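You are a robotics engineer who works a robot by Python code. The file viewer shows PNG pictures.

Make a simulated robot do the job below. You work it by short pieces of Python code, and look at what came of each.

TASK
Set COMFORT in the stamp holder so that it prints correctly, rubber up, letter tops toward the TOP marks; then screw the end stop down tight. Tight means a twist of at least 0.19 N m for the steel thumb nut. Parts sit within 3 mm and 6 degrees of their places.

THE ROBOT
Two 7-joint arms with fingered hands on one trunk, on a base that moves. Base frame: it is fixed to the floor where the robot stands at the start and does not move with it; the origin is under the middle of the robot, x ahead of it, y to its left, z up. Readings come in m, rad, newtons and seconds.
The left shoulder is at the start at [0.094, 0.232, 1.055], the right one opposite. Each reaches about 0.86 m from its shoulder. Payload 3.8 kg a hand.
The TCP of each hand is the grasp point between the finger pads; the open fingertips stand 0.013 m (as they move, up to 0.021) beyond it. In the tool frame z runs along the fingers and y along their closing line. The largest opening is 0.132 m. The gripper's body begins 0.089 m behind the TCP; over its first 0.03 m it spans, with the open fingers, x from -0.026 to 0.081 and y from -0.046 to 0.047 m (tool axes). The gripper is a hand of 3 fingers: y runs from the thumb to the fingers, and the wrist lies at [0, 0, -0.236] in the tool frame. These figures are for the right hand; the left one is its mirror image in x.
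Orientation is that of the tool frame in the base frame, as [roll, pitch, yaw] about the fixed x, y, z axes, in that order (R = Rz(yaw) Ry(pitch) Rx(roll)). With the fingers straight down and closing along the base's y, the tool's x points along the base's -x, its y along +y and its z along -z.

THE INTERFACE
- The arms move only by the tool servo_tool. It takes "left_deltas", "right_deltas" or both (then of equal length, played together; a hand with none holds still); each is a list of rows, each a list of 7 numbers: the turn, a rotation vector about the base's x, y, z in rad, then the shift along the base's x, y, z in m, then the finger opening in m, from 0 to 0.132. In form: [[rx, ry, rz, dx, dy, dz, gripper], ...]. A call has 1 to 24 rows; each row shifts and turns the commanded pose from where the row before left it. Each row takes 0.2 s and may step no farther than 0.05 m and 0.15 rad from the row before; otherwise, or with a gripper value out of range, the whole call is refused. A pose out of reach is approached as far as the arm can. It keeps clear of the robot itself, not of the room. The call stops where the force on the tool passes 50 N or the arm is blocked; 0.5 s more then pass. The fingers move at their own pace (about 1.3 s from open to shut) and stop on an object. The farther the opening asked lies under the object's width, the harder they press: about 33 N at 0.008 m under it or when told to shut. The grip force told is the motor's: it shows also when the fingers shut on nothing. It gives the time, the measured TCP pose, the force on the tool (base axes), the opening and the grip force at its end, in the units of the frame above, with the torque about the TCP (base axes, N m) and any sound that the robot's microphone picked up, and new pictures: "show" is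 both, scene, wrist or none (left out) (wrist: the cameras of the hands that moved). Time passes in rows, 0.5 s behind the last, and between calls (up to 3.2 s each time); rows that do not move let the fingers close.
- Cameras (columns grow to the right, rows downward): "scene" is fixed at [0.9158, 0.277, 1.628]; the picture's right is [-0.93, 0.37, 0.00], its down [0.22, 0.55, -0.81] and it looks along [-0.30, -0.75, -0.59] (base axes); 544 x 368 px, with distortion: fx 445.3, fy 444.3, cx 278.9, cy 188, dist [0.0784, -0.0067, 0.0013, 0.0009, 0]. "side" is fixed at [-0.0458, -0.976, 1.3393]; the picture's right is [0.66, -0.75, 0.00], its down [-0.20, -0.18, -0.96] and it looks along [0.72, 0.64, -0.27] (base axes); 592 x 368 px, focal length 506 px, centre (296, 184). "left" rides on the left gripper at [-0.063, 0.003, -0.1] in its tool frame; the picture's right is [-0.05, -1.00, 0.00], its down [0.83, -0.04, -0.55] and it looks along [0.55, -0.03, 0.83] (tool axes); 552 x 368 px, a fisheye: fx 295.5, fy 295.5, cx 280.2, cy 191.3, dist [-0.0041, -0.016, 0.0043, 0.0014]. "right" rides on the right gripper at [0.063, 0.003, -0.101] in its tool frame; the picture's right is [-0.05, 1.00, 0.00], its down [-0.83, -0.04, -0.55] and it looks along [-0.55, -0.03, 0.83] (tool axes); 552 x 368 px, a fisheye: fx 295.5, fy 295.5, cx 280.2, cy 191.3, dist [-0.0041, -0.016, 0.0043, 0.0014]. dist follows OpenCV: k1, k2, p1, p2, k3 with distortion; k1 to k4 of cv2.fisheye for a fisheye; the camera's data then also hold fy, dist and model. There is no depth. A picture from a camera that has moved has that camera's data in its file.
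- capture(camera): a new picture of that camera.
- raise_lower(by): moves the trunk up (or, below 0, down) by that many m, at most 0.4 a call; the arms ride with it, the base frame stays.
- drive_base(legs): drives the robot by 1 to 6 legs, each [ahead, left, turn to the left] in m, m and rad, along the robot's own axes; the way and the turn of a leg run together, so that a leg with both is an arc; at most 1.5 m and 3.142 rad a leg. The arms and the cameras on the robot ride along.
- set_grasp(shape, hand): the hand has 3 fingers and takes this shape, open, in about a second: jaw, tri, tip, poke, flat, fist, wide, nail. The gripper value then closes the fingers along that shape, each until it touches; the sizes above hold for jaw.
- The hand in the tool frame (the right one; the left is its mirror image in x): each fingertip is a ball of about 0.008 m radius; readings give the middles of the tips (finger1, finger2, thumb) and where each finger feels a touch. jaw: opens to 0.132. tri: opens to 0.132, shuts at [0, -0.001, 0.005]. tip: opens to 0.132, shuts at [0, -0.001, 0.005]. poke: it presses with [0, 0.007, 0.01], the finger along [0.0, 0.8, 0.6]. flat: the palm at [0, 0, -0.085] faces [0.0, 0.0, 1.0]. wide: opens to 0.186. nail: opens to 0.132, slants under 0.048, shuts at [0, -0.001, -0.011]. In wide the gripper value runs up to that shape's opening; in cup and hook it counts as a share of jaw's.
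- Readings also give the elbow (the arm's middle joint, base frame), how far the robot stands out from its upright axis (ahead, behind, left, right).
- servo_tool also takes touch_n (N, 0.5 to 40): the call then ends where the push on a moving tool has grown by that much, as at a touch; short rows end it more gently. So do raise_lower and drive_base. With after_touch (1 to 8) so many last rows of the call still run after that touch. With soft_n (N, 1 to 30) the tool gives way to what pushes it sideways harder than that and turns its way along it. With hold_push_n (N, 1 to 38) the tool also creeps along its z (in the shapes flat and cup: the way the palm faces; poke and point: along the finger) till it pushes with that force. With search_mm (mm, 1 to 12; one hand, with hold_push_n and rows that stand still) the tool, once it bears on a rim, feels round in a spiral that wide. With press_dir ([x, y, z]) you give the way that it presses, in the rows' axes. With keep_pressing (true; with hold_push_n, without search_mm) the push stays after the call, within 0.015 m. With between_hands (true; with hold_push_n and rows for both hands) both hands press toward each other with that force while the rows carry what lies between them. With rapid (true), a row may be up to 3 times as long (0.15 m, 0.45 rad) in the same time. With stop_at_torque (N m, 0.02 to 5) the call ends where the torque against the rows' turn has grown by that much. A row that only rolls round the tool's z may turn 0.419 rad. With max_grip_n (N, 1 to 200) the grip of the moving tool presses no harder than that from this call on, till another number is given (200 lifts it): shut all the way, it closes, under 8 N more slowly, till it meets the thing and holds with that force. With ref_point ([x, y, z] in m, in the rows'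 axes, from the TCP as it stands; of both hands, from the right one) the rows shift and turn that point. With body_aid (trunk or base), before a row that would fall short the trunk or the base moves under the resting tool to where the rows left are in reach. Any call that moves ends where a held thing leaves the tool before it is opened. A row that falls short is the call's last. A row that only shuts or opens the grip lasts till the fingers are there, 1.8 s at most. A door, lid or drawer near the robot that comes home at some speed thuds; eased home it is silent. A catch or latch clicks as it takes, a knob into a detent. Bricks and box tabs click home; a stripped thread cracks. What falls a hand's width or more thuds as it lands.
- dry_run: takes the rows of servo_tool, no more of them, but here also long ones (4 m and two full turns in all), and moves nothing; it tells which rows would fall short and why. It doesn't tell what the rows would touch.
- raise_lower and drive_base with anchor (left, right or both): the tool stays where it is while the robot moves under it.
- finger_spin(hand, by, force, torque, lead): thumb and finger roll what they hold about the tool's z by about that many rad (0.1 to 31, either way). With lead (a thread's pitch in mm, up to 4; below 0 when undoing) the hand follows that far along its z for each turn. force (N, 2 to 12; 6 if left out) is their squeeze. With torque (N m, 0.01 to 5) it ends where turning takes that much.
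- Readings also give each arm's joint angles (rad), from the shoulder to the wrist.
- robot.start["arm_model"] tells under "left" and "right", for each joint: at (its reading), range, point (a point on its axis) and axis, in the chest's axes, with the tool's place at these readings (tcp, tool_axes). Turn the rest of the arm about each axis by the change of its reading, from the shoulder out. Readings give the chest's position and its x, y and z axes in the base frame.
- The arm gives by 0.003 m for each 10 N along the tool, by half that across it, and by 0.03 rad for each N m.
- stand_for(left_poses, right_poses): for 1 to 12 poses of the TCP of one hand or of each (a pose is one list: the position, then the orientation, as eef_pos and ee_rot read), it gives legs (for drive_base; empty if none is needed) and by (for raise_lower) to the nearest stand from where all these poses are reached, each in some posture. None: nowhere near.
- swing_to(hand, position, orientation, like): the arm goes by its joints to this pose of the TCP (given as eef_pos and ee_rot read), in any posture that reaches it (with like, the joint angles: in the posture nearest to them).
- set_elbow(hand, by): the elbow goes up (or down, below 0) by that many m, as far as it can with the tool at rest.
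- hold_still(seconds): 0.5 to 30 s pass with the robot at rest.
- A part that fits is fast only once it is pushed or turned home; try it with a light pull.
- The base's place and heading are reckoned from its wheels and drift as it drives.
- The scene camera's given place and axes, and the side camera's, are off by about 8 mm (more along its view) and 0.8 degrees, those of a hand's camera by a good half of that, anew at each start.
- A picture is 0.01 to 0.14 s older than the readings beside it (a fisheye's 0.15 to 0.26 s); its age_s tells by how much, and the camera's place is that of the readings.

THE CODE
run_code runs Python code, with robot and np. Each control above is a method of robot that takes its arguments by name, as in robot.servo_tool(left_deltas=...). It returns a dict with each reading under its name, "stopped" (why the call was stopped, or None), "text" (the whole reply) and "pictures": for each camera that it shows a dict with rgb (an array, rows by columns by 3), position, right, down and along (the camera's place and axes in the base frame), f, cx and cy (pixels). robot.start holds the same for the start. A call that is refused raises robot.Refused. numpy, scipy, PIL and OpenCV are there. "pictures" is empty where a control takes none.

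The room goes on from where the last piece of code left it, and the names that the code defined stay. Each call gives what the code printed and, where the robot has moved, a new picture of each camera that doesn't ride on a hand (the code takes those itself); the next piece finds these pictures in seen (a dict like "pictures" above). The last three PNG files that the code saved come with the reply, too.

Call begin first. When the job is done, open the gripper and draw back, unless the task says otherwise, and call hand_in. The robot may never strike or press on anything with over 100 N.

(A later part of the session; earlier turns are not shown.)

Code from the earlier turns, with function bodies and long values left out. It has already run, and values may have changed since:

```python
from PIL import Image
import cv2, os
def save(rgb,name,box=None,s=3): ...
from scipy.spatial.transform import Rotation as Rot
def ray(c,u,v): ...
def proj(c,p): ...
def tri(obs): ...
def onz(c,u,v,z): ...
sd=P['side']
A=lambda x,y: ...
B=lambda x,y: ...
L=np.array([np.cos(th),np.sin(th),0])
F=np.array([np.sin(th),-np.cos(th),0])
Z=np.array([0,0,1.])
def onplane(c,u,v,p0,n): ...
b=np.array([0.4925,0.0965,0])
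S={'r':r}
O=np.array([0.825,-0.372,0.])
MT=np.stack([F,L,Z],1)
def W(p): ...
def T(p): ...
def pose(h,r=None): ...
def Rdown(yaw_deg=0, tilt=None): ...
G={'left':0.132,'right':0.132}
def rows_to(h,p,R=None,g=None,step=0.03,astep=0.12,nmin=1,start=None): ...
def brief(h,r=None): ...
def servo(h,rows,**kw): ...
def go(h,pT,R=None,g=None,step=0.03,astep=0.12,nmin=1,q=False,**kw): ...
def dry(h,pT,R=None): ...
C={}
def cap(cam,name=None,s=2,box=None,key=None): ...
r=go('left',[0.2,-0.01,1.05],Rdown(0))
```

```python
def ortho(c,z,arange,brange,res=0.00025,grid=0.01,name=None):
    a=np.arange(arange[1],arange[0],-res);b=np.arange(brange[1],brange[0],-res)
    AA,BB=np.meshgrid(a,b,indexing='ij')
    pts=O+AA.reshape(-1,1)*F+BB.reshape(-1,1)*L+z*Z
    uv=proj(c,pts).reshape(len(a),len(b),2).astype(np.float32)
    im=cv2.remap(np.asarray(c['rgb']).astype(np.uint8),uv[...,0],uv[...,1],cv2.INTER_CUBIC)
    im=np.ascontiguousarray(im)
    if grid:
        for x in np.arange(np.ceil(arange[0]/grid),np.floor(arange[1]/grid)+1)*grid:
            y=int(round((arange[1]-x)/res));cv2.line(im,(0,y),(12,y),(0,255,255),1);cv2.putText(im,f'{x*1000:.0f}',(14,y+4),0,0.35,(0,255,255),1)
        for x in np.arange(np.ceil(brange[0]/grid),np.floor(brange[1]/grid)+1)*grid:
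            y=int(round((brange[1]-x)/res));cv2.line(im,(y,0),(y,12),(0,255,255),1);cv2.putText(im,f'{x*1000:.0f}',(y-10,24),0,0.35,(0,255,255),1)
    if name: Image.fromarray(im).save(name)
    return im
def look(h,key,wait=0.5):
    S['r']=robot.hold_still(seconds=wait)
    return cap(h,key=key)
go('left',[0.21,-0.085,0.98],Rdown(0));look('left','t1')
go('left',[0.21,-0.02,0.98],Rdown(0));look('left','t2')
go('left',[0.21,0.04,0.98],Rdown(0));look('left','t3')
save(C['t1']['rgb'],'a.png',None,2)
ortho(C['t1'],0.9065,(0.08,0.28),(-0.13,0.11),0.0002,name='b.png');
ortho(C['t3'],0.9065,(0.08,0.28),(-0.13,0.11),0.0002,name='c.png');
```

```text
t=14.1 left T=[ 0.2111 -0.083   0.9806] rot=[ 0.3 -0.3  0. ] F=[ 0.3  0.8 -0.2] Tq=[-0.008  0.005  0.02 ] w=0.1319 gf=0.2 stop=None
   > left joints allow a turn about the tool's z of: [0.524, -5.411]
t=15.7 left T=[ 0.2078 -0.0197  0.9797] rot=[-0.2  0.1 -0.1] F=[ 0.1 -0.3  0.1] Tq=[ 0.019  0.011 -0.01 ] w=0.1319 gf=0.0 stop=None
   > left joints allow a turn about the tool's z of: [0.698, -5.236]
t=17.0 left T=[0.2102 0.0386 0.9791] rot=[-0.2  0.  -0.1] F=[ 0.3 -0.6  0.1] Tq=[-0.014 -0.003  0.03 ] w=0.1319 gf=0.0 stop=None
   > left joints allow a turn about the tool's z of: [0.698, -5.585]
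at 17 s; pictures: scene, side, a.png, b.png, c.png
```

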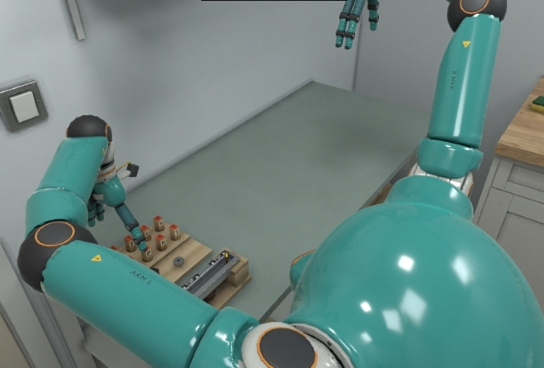

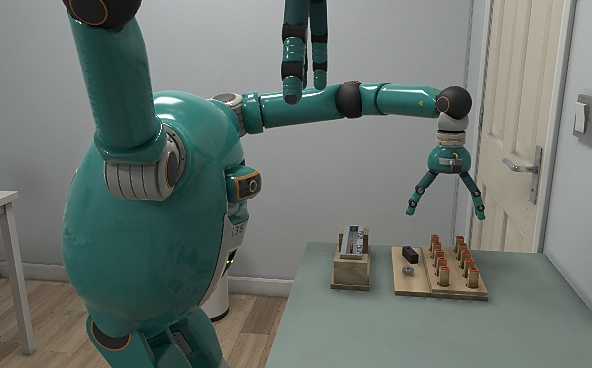

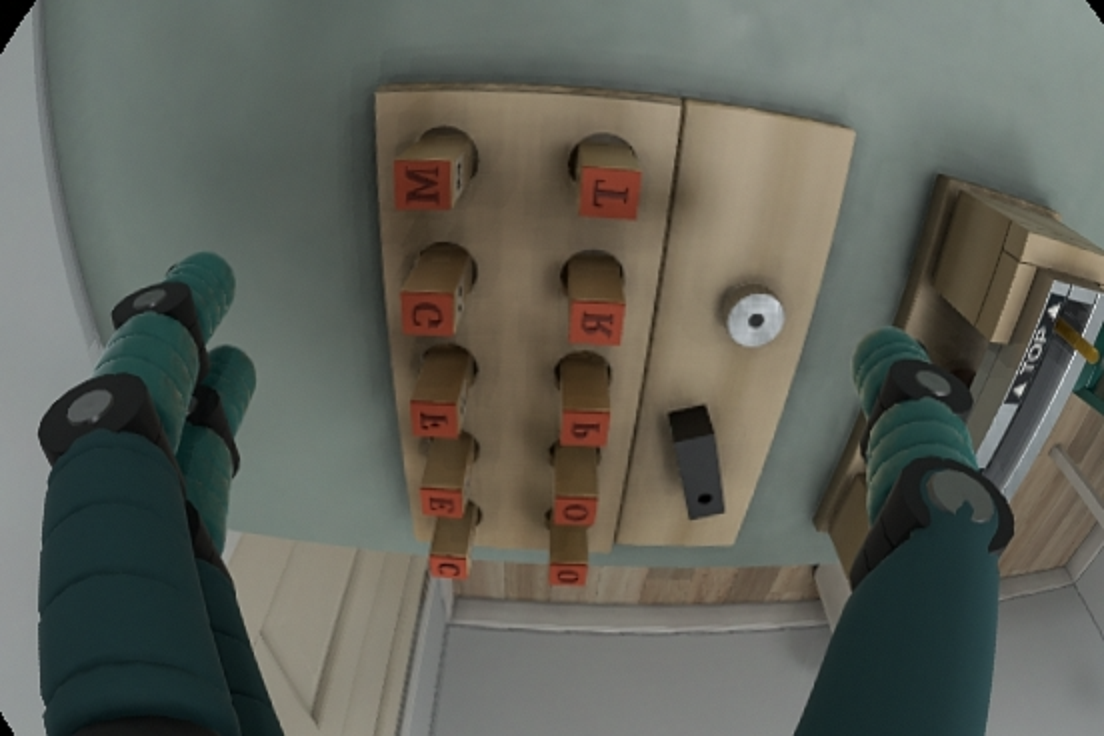

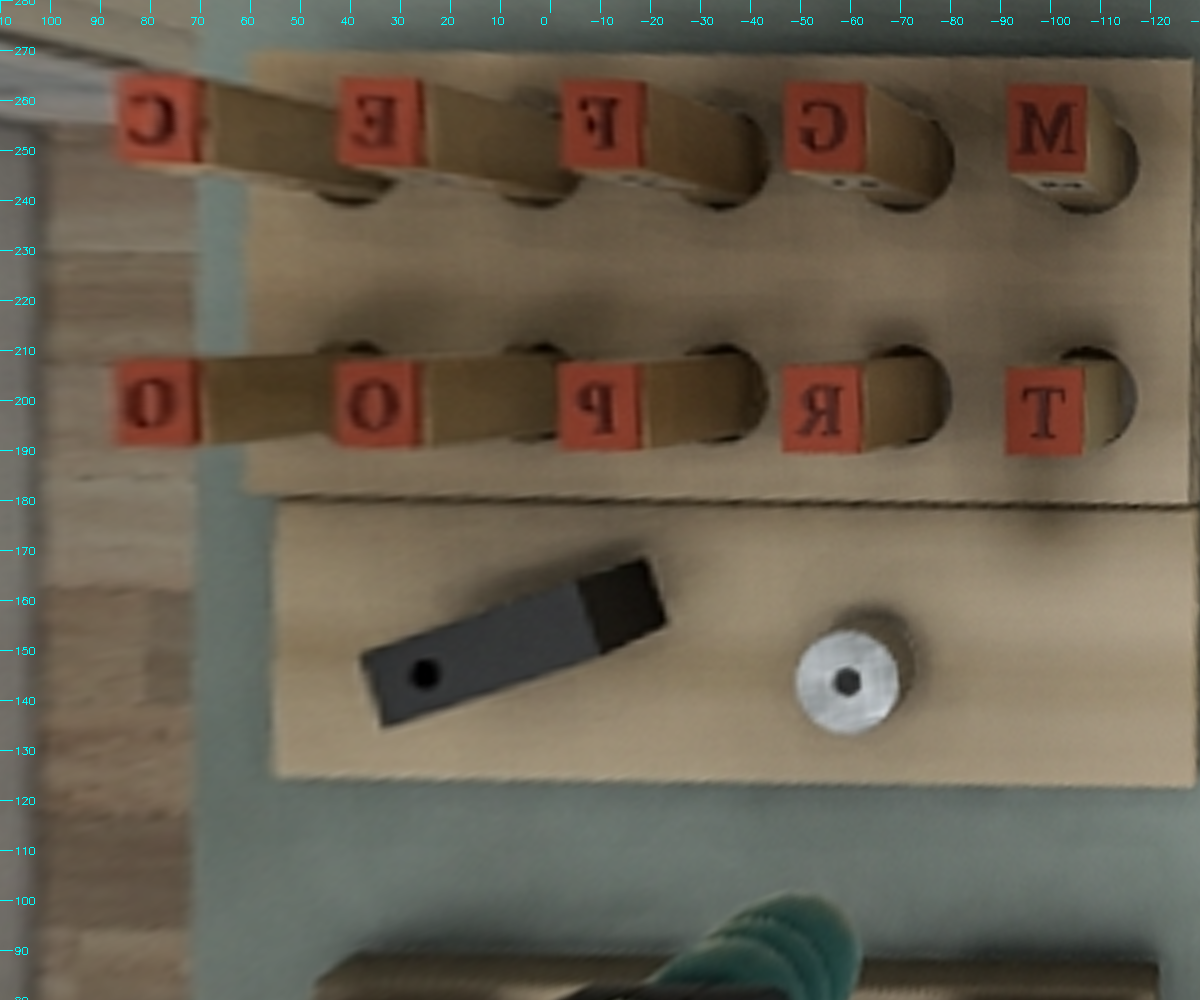

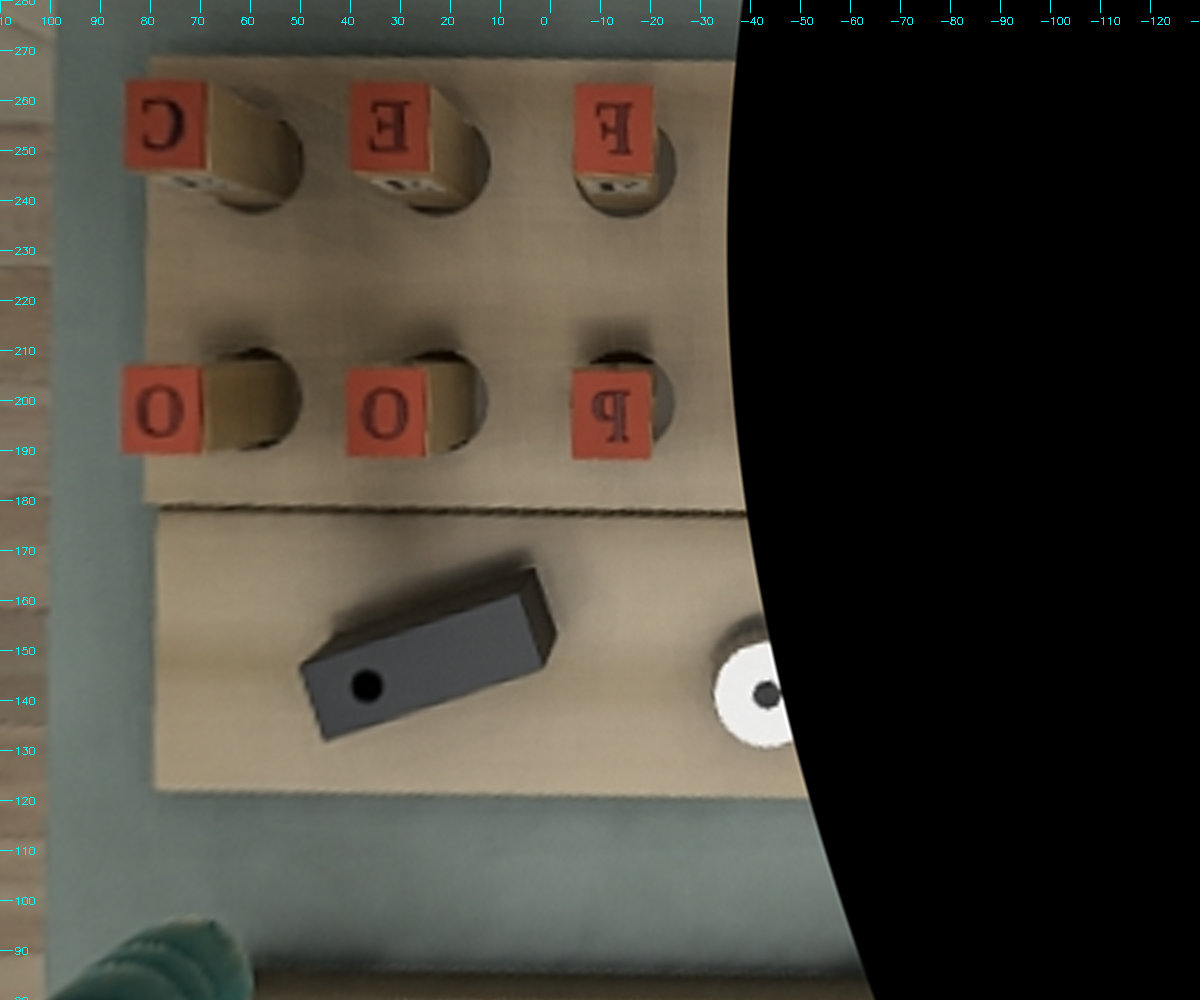

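```python
go('left',[0.15,0.04,1.02],Rdown(0))
go('left',[0.0,0.04,1.0],Rdown(0));look('left','h3')
go('left',[0.0,-0.02,1.0],Rdown(0));look('left','h2')
go('left',[0.0,-0.085,1.0],Rdown(0));look('left','h1')
save(C['h1']['rgb'],'a.png',None,2)
ortho(C['h1'],0.925,(-0.06,0.06),(-0.13,0.11),0.0002,name='b.png');
ortho(C['h3'],0.925,(-0.06,0.06),(-0.1,0.14),0.0002,name='c.png');
```

```text
t=18.4 left T=[0.1514 0.0407 1.0191] rot=[ 0.1 -0.5  0. ] F=[ 0.1 -0.2  0.4] Tq=[-0.014 -0.003 -0.01 ] w=0.1319 gf=0.0 stop=None
   > left joints allow a turn about the tool's z of: [0.873, -5.585]
t=20.1 left T=[-0.0001  0.0404  1.0002] rot=[0.1 0.2 0.6] F=[ 0.4  0.1 -0.5] Tq=[ 0.003 -0.014  0.   ] w=0.1319 gf=0.1 stop=None
   > left joints allow a turn about the tool's z of: [1.396, -5.411]
t=21.7 left T=[ 0.0003 -0.0216  1.0008] rot=[0.2 0.3 0. ] F=[-0.8  0.5  0.6] Tq=[ 0.006 -0.028 -0.01 ] w=0.1319 gf=0.1 stop=None
   > left joints allow a turn about the tool's z of: [1.396, -5.411]
t=23.2 left T=[-0.0013 -0.0844  1.0003] rot=[ 0.1 -0.1 -0.3] F=[ 0.5 -0.1 -0.8] Tq=[-0.009  0.041  0.02 ] w=0.1319 gf=0.0 stop=None
   > left joints allow a turn about the tool's z of: [1.396, -5.411]
at 24 s; pictures: scene, side, a.png, b.png, c.png
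```

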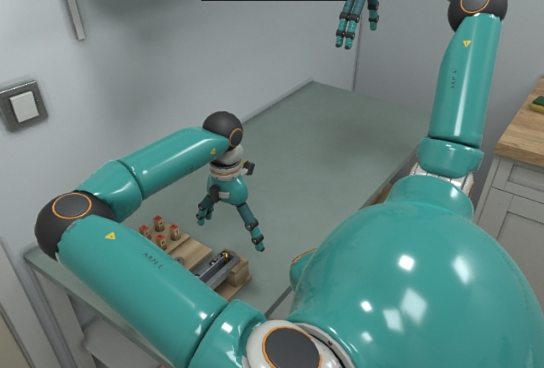

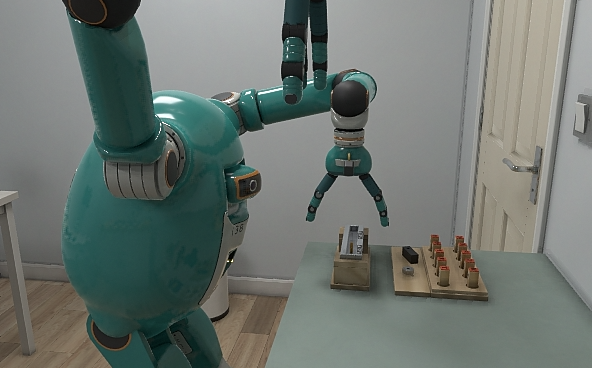

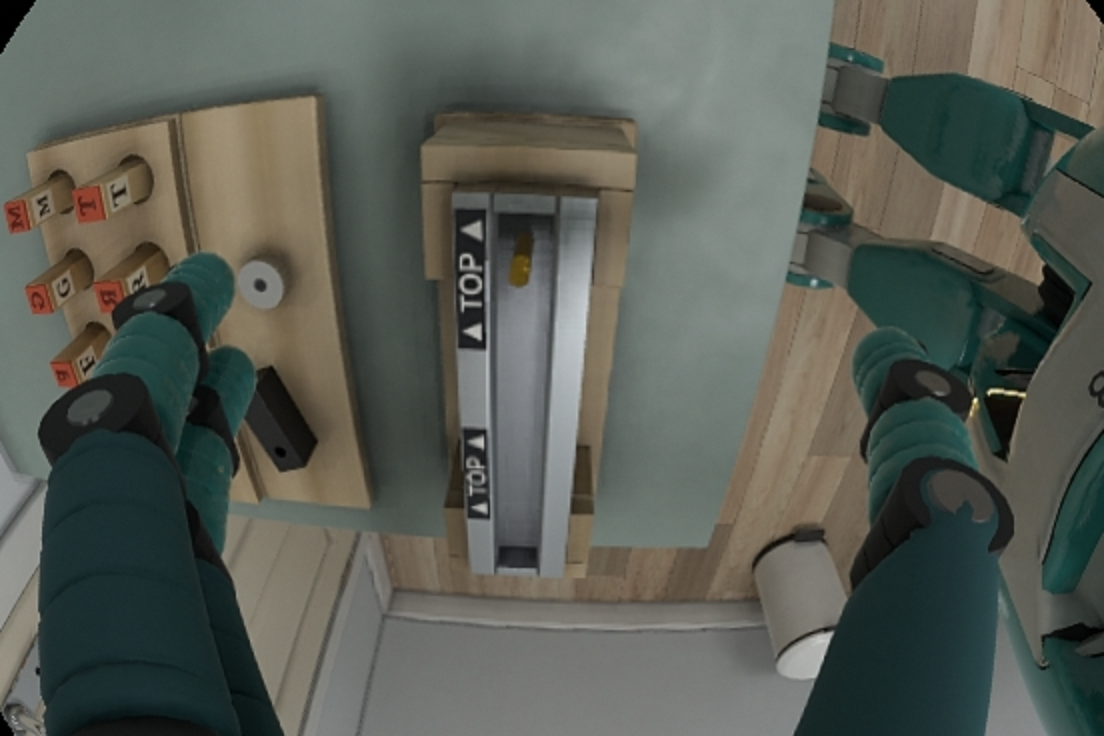

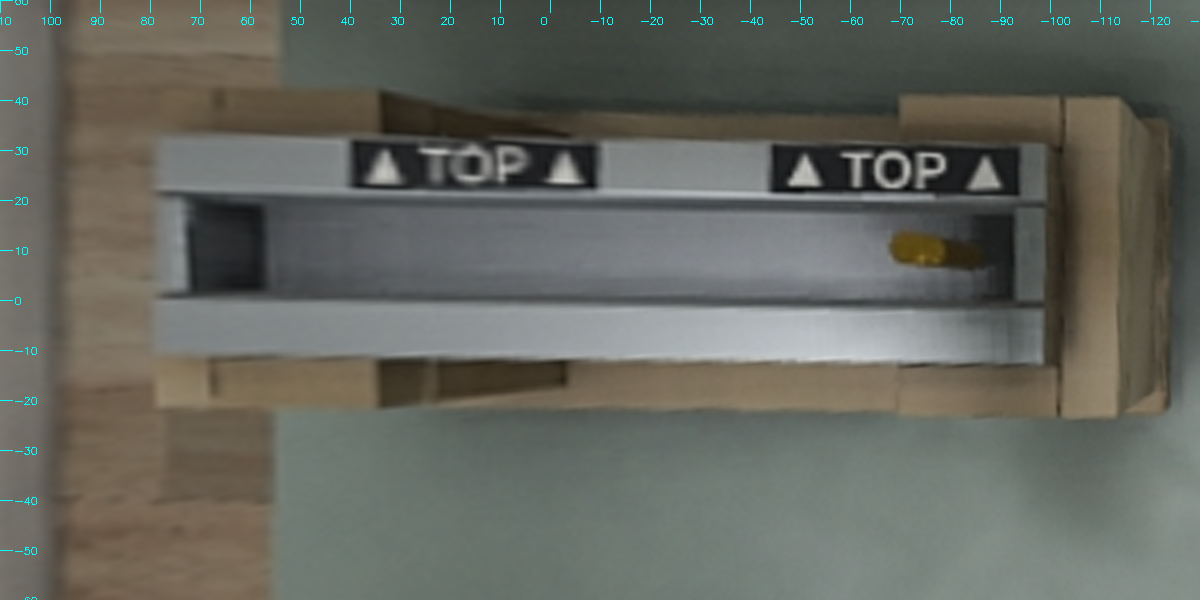

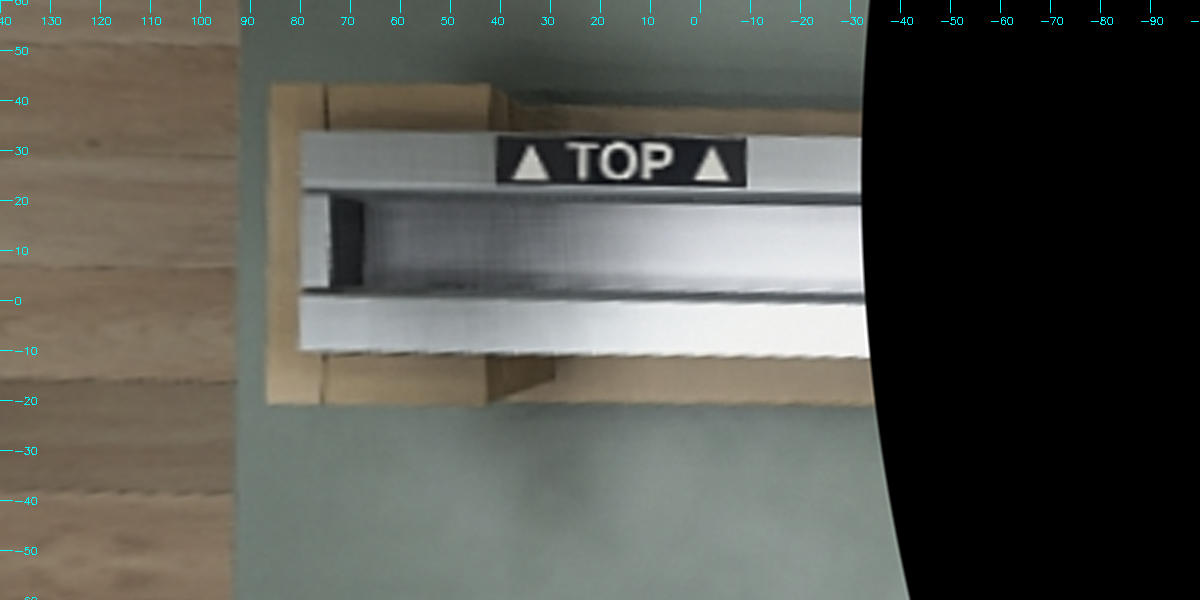

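```python
def RT(yaw=0,ta=0,tb=0):
    # yaw about z, then tilt about table axes a (F) and b (L), degrees
    return Rot.from_rotvec(np.radians(ta)*F+np.radians(tb)*L).as_matrix()@Rdown(yaw)
def look(h,key,wait=0.6):
    S['r']=robot.hold_still(seconds=wait)
    c=cap(h,key=key);c['tool']=pose(h);c['hand']=h
    return c
go('left',[0.05,-0.06,1.03],Rdown(0),q=True)
views=[([0.2,-0.05,1.01],(-25,0,0)),([0.2,-0.01,1.0],(0,-20,0)),([0.2,-0.06,1.0],(0,12,0)),([0.2,-0.04,1.0],(0,-10,-20)),([0.19,-0.04,1.0],(-50,0,0)),([0.18,-0.01,1.0],(-90,0,0)),([0.19,-0.01,0.98],(-90,0,-20)),([0.19,0.02,1.0],(-135,0,0)),([0.21,0.04,1.0],(-180,0,0)),([0.21,0.0,0.985],(-180,15,0)),([0.21,0.02,0.97],(-180,0,-12)),([0.21,-0.01,0.97],(-90,0,0)),([0.21,-0.04,0.965],(0,0,0))]
for i,(p,a) in enumerate(views):
    r=go('left',p,RT(*a))
    if r['stopped']: break
    look('left',f'k{i}')
def sheet(keys,name,cols=3,s=1):
    ims=[np.asarray(C[k]['rgb']).astype(np.uint8) for k in keys]
    while len(ims)%cols: ims.append(np.zeros_like(ims[0]))
    save(np.vstack([np.hstack(ims[i:i+cols]) for i in range(0,len(ims),cols)]),name,None,s)
sheet([f'k{i}' for i in range(12)],'a.png')
```

```text
t=26.3 left T=[ 0.2003 -0.0488  1.0116] rot=[  0.4   0.1 -24.7] F=[ 0.9  0.4 -0.1] Tq=[ 0.048 -0.019 -0.01 ] w=0.1319 gf=0.0 stop=None
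   > left joints allow a turn about the tool's z of: [0.175, -5.76]
t=28.3 left T=[ 0.1981 -0.0097  0.9987] rot=[-19.9  -0.4  -0.3] F=[ 0.2  0.3 -0.7] Tq=[-0.005 -0.008 -0.02 ] w=0.1319 gf=0.0 stop=None
   > left joints allow a turn about the tool's z of: [0.698, -5.76]
t=30.5 left T=[ 0.2024 -0.0622  1.0008] rot=[11.9  0.1  0.2] F=[-0.7  0.3  0.6] Tq=[ 0.005  0.008 -0.04 ] w=0.1319 gf=0.1 stop=None
   > left joints allow a turn about the tool's z of: [0.524, -5.585]
t=32.5 left T=[ 0.1988 -0.038   0.9976] rot=[-10.  -20.2  -0.2] F=[-0.2 -0.6 -0.4] Tq=[0.033 0.014 0.   ] w=0.1319 gf=0.1 stop=None
   > left joints allow a turn about the tool's z of: [1.047, -4.887]
t=35.3 left T=[ 0.1902 -0.0401  1.0013] rot=[ -0.5  -0.8 -47.9] F=[-0.3  0.1 -0.5] Tq=[ 0.022  0.034 -0.01 ] w=0.1319 gf=0.0 stop=None
   > left joints allow a turn about the tool's z of: [0.0, -5.934]
t=36.2 left T=[ 0.1903 -0.0399  1.0008] rot=[ -0.6  -0.8 -47.9] F=[-0.2 -0.3 -0.8] Tq=[-0.005 -0.008  0.03 ] w=0.1319 gf=0.0 stop=None
   > left hand out of reach, approached as far as the arm can: row 1 (row 1: joint 7 at its end (1 is at the shoulder); short by 0.004 m and 0.105 rad)
   > left joints allow a turn about the tool's z of: [0.0, -5.934]
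t=37.5 left T=[ 0.1889 -0.038   1.    ] rot=[ -0.3  -0.9 -48.2] F=[ 0.4  0.  -0.4] Tq=[-0.018  0.047  0.04 ] w=0.1319 gf=0.1 stop=None
   > left hand out of reach, approached as far as the arm can: row 1 (row 1: joint 7 at its end (1 is at the shoulder); short by 0.005 m and 0.105 rad)
   > left joints allow a turn about the tool's z of: [0.0, -5.934]
t=38.3 left T=[ 0.189  -0.0382  1.0002] rot=[ -0.4  -0.9 -48.2] F=[-0.5  0.5 -0.5] Tq=[-0.061  0.015  0.02 ] w=0.1319 gf=0.1 stop=None
   > left hand out of reach, approached as far as the arm can: row 1 (row 1: joint 7 at its end (1 is at the shoulder); short by 0.004 m and 0.122 rad)
   > left joints allow a turn about the tool's z of: [0.0, -5.934]
t=39.2 left T=[ 0.189  -0.0382  1.0002] rot=[ -0.4  -0.9 -48.2] F=[-0.4 -0.   0.3] Tq=[-0.022 -0.034 -0.01 ] w=0.1319 gf=0.0 stop=None
   > left hand out of reach, approached as far as the arm can: row 1 (row 1: joint 7 at its end (1 is at the shoulder); short by 0.004 m and 0.122 rad)
   > left joints allow a turn about the tool's z of: [0.0, -5.934]
t=40.1 left T=[ 0.189  -0.0382  1.0002] rot=[ -0.4  -0.9 -48.2] F=[ 0.1 -0.1  0.2] Tq=[-0.005 -0.008  0.03 ] w=0.1319 gf=0.2 stop=None
   > left hand out of reach, approached as far as the arm can: row 1 (row 1: joint 7 at its end (1 is at the shoulder); short by 0.003 m and 0.122 rad)
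   > left joints allow a turn about the tool's z of: [0.0, -5.934]
t=41.0 left T=[ 0.189  -0.0382  1.0002] rot=[ -0.4  -0.9 -48.2] F=[ 0.2 -0.2  0.8] Tq=[ 0.011  0.017 -0.01 ] w=0.1319 gf=0.0 stop=None
   > left hand out of reach, approached as far as the arm can: row 1 (row 1: joint 7 at its end (1 is at the shoulder); short by 0.003 m and 0.122 rad)
   > left joints allow a turn about the tool's z of: [0.0, -5.934]
t=41.9 left T=[ 0.189  -0.0382  1.0002] rot=[ -0.4  -0.9 -48.2] F=[-0.5  0.8  0.5] Tq=[ 0.025 -0.016 -0.01 ] w=0.1319 gf=0.1 stop=None
   > left hand out of reach, approached as far as the arm can: row 1 (row 1: joint 7 at its end (1 is at the shoulder); short by 0.007 m and 0.105 rad)
   > left joints allow a turn about the tool's z of: [0.0, -5.934]
t=44.5 left T=[ 0.2101 -0.0395  0.9639] rot=[ 0.2 -0.1 -0.1] F=[-0.7  0.3  0.6] Tq=[ 0.017 -0.011  0.   ] w=0.1319 gf=0.0 stop=None
   > left joints allow a turn about the tool's z of: [0.698, -5.236]
at 45 s; pictures: scene, side, a.png
```

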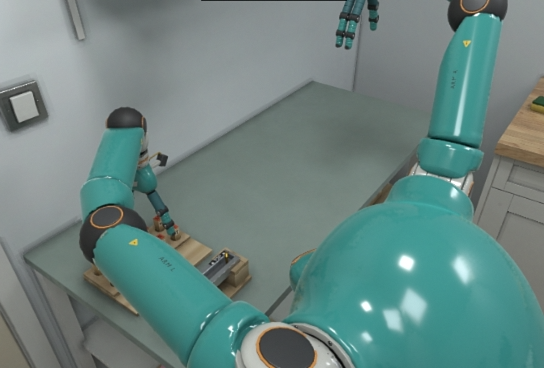

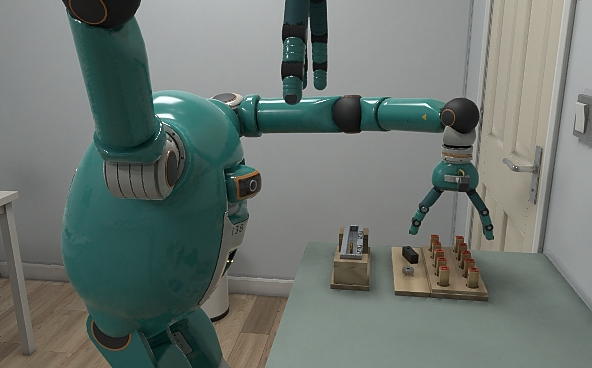

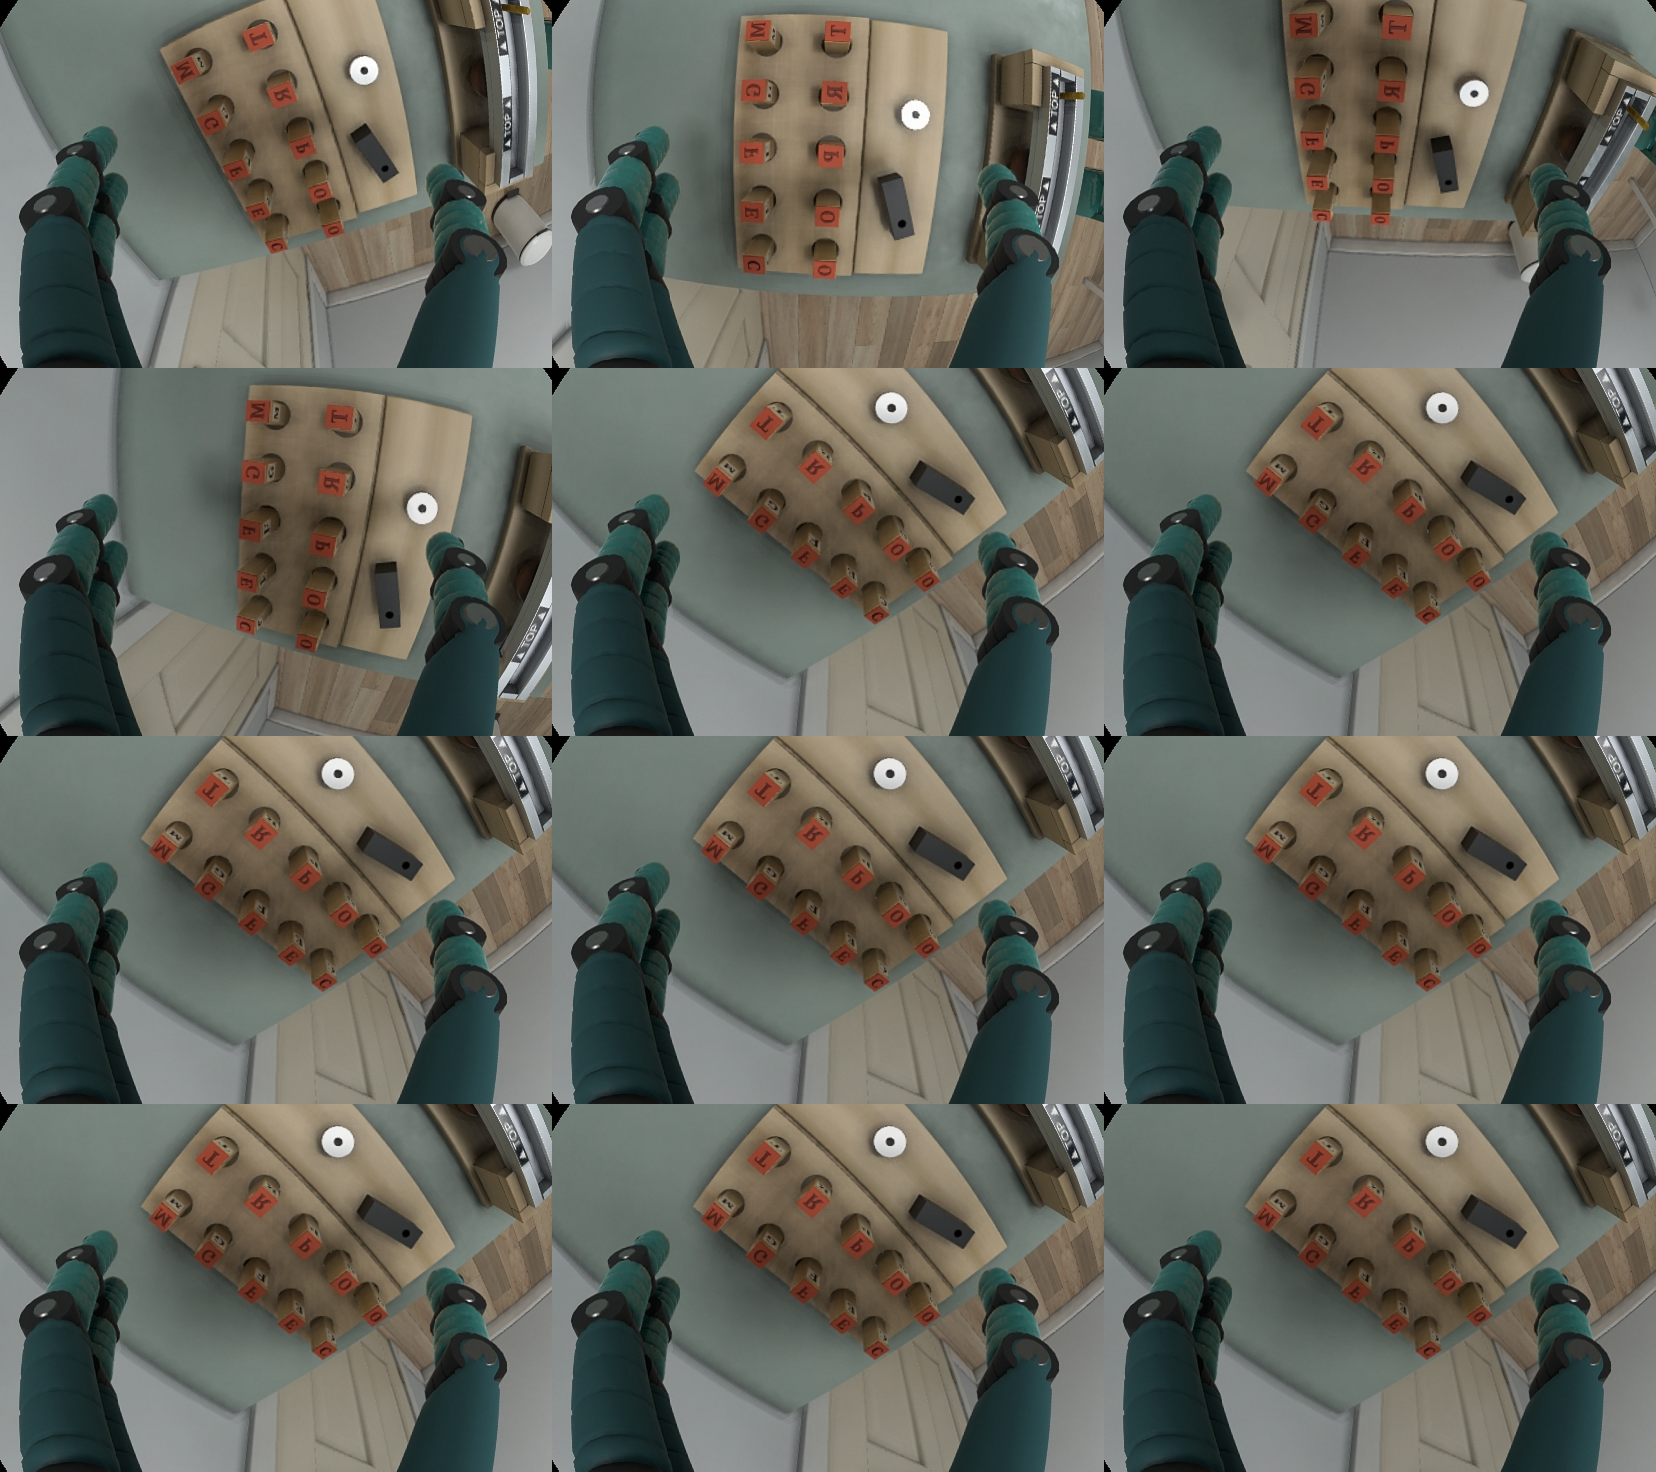

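```python
def bad(r): return bool(r['stopped']) or 'out of reach' in r['text']
def brief(h,r=None):
    r=r or S['r'];p,R=pose(h,r)
    e=np.degrees(MT.T@Rot.from_matrix(R@Rdown().T).as_rotvec())
    print(f"t={r['t']} {h} T={T(p)} rot={np.round(e,1)} F={np.round(MT.T@np.array(r[h+'_contact_force']),1)} Tq={np.round(MT.T@np.array(r[h+'_ft_torque']),3)} w={r[h+'_width']} gf={r[h+'_grip_force']} stop={r['stopped']}")
    known=('t:','left_','right_','trunk travel','robot x','stands out','chest ','left joints allow','right joints allow')
    for ln in r['text'].split('\n'):
        if ln.strip() and (not ln.startswith(known) or 'touch' in ln.split(':')[0] or 'mean' in ln.split(':')[0]): print('   >',ln)
views=[([0.2,-0.03,1.0],(45,0,0)),([0.21,-0.01,1.0],(90,0,0)),([0.2,-0.01,0.985],(90,0,-18)),([0.22,-0.01,0.965],(90,0,0)),([0.21,0.02,1.0],(135,0,0)),([0.21,0.04,1.0],(179,0,0)),([0.21,0.0,0.985],(179,18,0)),([0.21,0.02,0.97],(179,0,-12)),([0.2,-0.01,1.0],(90,15,0))]
for i,(p,a) in enumerate(views):
    r=go('left',p,RT(*a))
    if bad(r): break
    look('left',f'm{i}')
sheet([f'm{j}' for j in range(i+1) if f'm{j}' in C],'a.png')
```

```text
t=46.8 left T=[ 0.1993 -0.0306  0.9996] rot=[-0.2  0.5 45.4] F=[0.4 1.  0.3] Tq=[-0.008  0.005 -0.01 ] w=0.1319 gf=0.0 stop=None
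t=49.2 left T=[ 0.2106 -0.0109  1.0016] rot=[-0.3  0.1 90.1] F=[0.6 0.6 0.2] Tq=[ 0.053 -0.01  -0.01 ] w=0.1319 gf=0.0 stop=None
t=50.8 left T=[ 0.2027 -0.0095  0.9852] rot=[-14.2 -14.2  89.6] F=[ 0.4  0.2 -0.7] Tq=[-0.016 -0.025  0.   ] w=0.1319 gf=0.0 stop=None
t=52.5 left T=[ 0.217  -0.0099  0.9635] rot=[ 0.3 -0.2 89.8] F=[0.3 0.3 0.1] Tq=[-0.001  0.036  0.05 ] w=0.1319 gf=0.1 stop=None
t=54.9 left T=[0.2086 0.0197 1.0005] rot=[  0.1  -0.  135.2] F=[ 0.  -0.5  0.2] Tq=[ 0.    0.   -0.02] w=0.1319 gf=0.0 stop=None
t=57.3 left T=[0.2122 0.0411 0.9997] rot=[ -0.3   0.  178.9] F=[-0.4  0.6  0. ] Tq=[ 0.008 -0.005  0.   ] w=0.1319 gf=0.1 stop=None
t=59.1 left T=[ 0.2091 -0.0006  0.9855] rot=[  0.5 -28.3 177. ] F=[0.2 0.6 0. ] Tq=[0.028 0.006 0.   ] w=0.1319 gf=0.1 stop=None
t=61.0 left T=[0.2104 0.0208 0.9706] rot=[-18.9  -0.6 178. ] F=[-0.6  0.  -0.5] Tq=[-0.009  0.041 -0.02 ] w=0.1319 gf=0.0 stop=None
t=64.8 left T=[ 0.2018 -0.0094  0.9989] rot=[ 12.3 -11.3  89.6] F=[ 0.3 -0.1  0.9] Tq=[-0.03  -0.028  0.01 ] w=0.1319 gf=0.1 stop=None
at 65 s; pictures: scene, side, a.png
```

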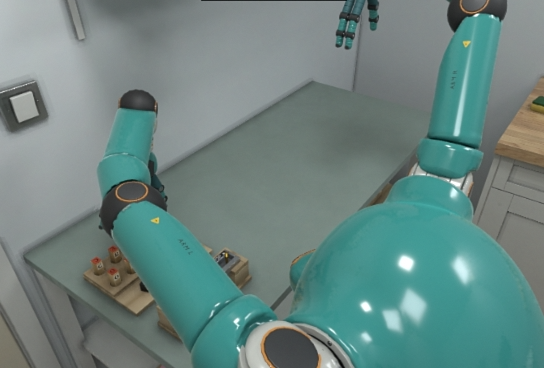

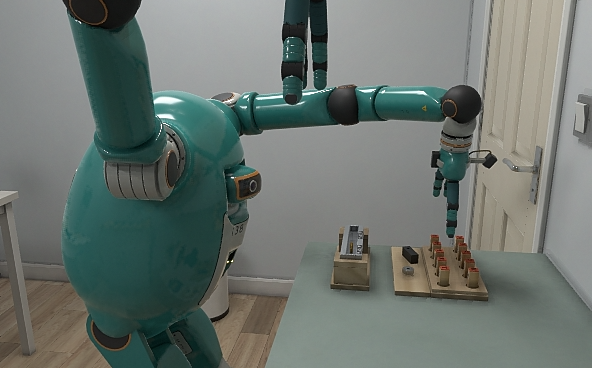

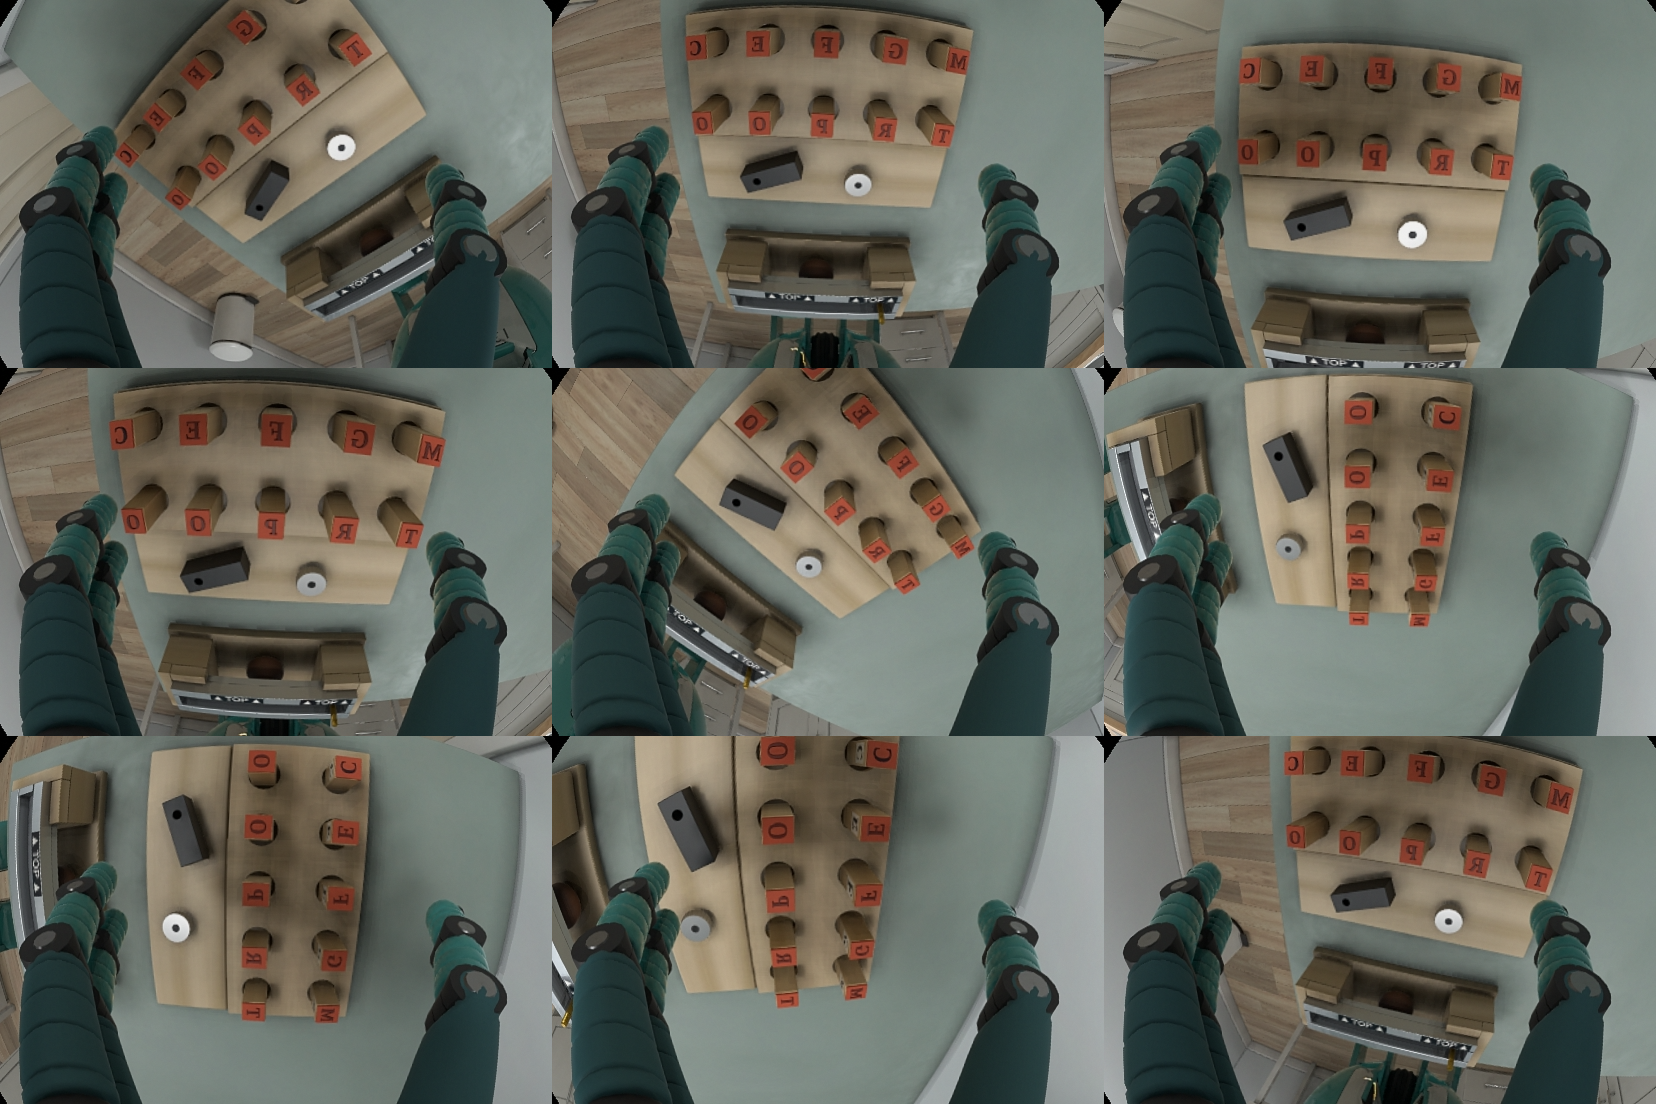

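```python
from scipy.optimize import least_squares
from scipy import ndimage as ndi
names=['C','E','F','G','M','O1','O2','P','R','T']
init={n:np.array([0.2545 if i<5 else 0.198,0.077-0.0443*(i%5),0.907]) for i,n in enumerate(names)}
def ortho_pts(c,ctr,half,res):
    g=np.arange(half,-half-1e-9,-res)
    AA,BB=np.meshgrid(ctr[0]+g,ctr[1]+g,indexing='ij')
    pts=O+AA.reshape(-1,1)*F+BB.reshape(-1,1)*L+ctr[2]*Z
    uv=proj(c,pts).reshape(len(g),len(g),2).astype(np.float32)
    im=cv2.remap(np.asarray(c['rgb']).astype(np.float32),uv[...,0],uv[...,1],cv2.INTER_CUBIC)
    ok=(uv[...,0]>1)&(uv[...,0]<550)&(uv[...,1]>1)&(uv[...,1]<366)
    return im,AA,BB,ok
def redmask(im):
    r,g,b=im[...,0],im[...,1],im[...,2]
    return (r-g)/(r+g+1)>0.25
def top_center(c,ctr,half=0.02,res=0.0002):
    im,AA,BB,ok=ortho_pts(c,ctr,half,res)
    m=ndi.binary_fill_holes(ndi.binary_closing(redmask(im)&ok,iterations=2))
    m=ndi.binary_opening(m,iterations=4)
    lab,n=ndi.label(m)
    if n==0: return None
    k=np.argmax(np.bincount(lab.ravel())[1:])+1;m=lab==k
    pts=np.stack(np.nonzero(m)[::-1],1).astype(np.int32)
    hull=cv2.convexHull(pts);mm=np.zeros(m.shape,np.uint8);cv2.fillConvexPoly(mm,hull,1);m=mm>0
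    area=m.sum()*res*res*1e6
    if (ndi.binary_dilation(m,iterations=3)&~ok).any() or not 220<area<340: return None
    return np.array([AA[m].mean(),BB[m].mean(),ctr[2]]),area,cv2.minAreaRect(pts)
MOUNT={'left':np.zeros(6),'right':np.zeros(6)}
def fix(c,x=None):
    # correct camera pose by a mount error in camera axes
    if x is None: x=MOUNT[c.get('hand','left')]
    Rc=np.stack([c['right'],c['down'],c['along']],1)
    U,_,Vt=np.linalg.svd(Rc);Rc=U@Vt
    R2=Rc@Rot.from_rotvec(x[3:6]).as_matrix()
    d=dict(c);d['position']=np.array(c['position'])+Rc@x[:3];d['right'],d['down'],d['along']=R2.T
    return d
keys=['t1','t2','t3','k0','k1','k2','k3','k4','k12']+[f'm{i}' for i in range(9)]
est=dict(init)
for it in range(2):
    obs=[]
    for k in keys:
        c=fix(C[k])
        for i,n in enumerate(names):
            o=top_center(c,est[n])
            if o is not None: obs.append((k,i,proj(c,W(o[0]))[0],o[1]))
    def res(x):
        cs={k:fix(C[k],x[:6]) for k in keys};Pn=x[6:].reshape(-1,3)
        return np.concatenate([proj(cs[k],W(Pn[i]))[0]-uv for k,i,uv,_ in obs])
    s=least_squares(res,np.concatenate([MOUNT['left']]+[est[n] for n in names]),loss='soft_l1',x_scale=0.001)
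    MOUNT['left']=s.x[:6];est={n:s.x[6+3*i:9+3*i] for i,n in enumerate(names)}
    print(len(obs),'rms',np.sqrt(np.mean(s.fun**2)),s.x[:3]*1000,np.degrees(s.x[3:6]),np.median([o[3] for o in obs]))
for n in names: print(n,est[n])
rr=s.fun.reshape(-1,2)
for k in keys:
    ii=[j for j,o in enumerate(obs) if o[0]==k];print(k,len(ii),rr[ii].mean(0).round(2),rr[ii].std(0).round(2))
```

```text
171 rms 0.6614432534308978 [1.1311 1.4193 7.2524] [-0.1184  0.4006 -0.0616] 273.88000000000005
171 rms 0.6652665592309451 [1.2071 1.3998 7.2868] [-0.123   0.3817 -0.0751] 266.32
C [0.2516 0.0803 0.9044]
E [0.2512 0.0367 0.9047]
F [ 0.251  -0.0072  0.9046]
G [ 0.2507 -0.051   0.9046]
M [ 0.2505 -0.0949  0.9045]
O1 [0.1957 0.0809 0.9041]
O2 [0.1956 0.037  0.9049]
P [ 0.1953 -0.0068  0.9047]
R [ 0.195  -0.0506  0.9046]
T [ 0.1947 -0.0945  0.9043]
t1 10 [1.02 0.16] [0.37 0.35]
t2 8 [ 0.56 -0.19] [0.2 0.4]
t3 6 [-0.15 -0.06] [0.22 0.23]
k0 10 [ 0.05 -0.24] [0.16 0.17]
k1 10 [-1.19 -0.07] [0.44 0.56]
k2 10 [-0.92  1.  ] [0.44 0.34]
k3 10 [-0.73  0.11] [0.15 0.22]
k4 10 [ 0.51 -0.18] [0.2  0.21]
k12 10 [-0.51 -0.94] [0.21 0.18]
m0 9 [ 0.95 -0.19] [0.3  0.21]
m1 10 [0.51 0.18] [0.2  0.15]
m2 10 [-0.12  1.01] [0.3  0.23]
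m3 10 [-0.78  0.35] [0.26 0.24]
m4 9 [ 0.44 -0.31] [0.19 0.11]
m5 10 [-0.35  0.1 ] [0.3  0.52]
m6 10 [1.26 0.09] [0.13 0.47]
m7 9 [-0.39 -0.73] [0.21 0.26]
m8 10 [ 0.05 -0.05] [0.4  0.15]
at 65 s; pictures: none, as the robot has not moved
```

```python
go('left',[0.15,-0.03,1.02],Rdown(0))
def tips(h='left'): return np.array(S['r'][h+'_fingertips'])
def grip(h,g,n=1,**kw):
    r=servo(h,[[0,0,0,0,0,0,g]]*n,**kw);return r
ims=[]
for shp in ['tip','tri','nail']:
    S['r']=robot.set_grasp(shape=shp,hand='left');print(shp,S['r']['left_width'],tips().tolist())
    for g in (0.04,0.018):
        grip('left',g);c=look('left',f'{shp}{g}');print('  ',g,S['r']['left_width'],tips().tolist())
        im=np.ascontiguousarray(c['rgb']).astype(np.uint8).copy();p,R=c['tool']
        for t in tips():
            uv=proj(fix(c),p+R@t)[0];rad=295.5*0.008/np.linalg.norm(p+R@t-fix(c)['position'])
            cv2.circle(im,(int(uv[0]*16),int(uv[1]*16)),int(rad*16),(255,255,0),1,cv2.LINE_AA,4)
        ims.append(im[40:368,120:440])
    G['left']=0.132
save(np.vstack([np.hstack(ims[0::2]),np.hstack(ims[1::2])]),'a.png',None,1.6)
```

```text
t=68.5 left T=[ 0.1501 -0.0296  1.021 ] rot=[ 0.2  0.3 -0.3] F=[ 0.3  0.1 -0.1] Tq=[-0.028  0.03  -0.02 ] w=0.1319 gf=0.1 stop=None
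tip 0.1319 [[-0.0119, 0.0736, 0.0046], [0.0116, 0.0736, 0.0053], [0.0008, -0.0749, 0.0039]]
   0.04 0.0399 [[-0.0126, 0.0277, 0.0054], [0.0121, 0.0277, 0.0052], [-0.0002, -0.0285, 0.0043]]
   0.018 0.0171 [[-0.0114, 0.0168, 0.0046], [0.0124, 0.017, 0.0052], [0.0003, -0.0175, 0.0041]]
tri 0.1227 [[-0.0116, 0.0719, 0.0054], [0.0118, 0.0728, 0.0059], [-0.0006, -0.0723, 0.0049]]
   0.04 0.0399 [[-0.0118, 0.0276, 0.0058], [0.012, 0.0283, 0.0052], [-0.0007, -0.029, 0.004]]
   0.018 0.0178 [[-0.0117, 0.017, 0.0047], [0.012, 0.0175, 0.0052], [0.0004, -0.018, 0.0036]]
nail 0.1312 [[-0.0116, 0.0722, 0.0058], [0.0121, 0.0723, 0.0056], [-0.0001, -0.074, 0.0051]]
   0.04 0.0406 [[-0.0123, 0.0283, -0.0104], [0.012, 0.0281, -0.011], [0.0006, -0.0286, -0.0118]]
   0.018 0.017 [[-0.0119, 0.0162, -0.0116], [0.0117, 0.0175, -0.0113], [0.0006, -0.0179, -0.012]]
at 87 s; pictures: scene, side, a.png
```

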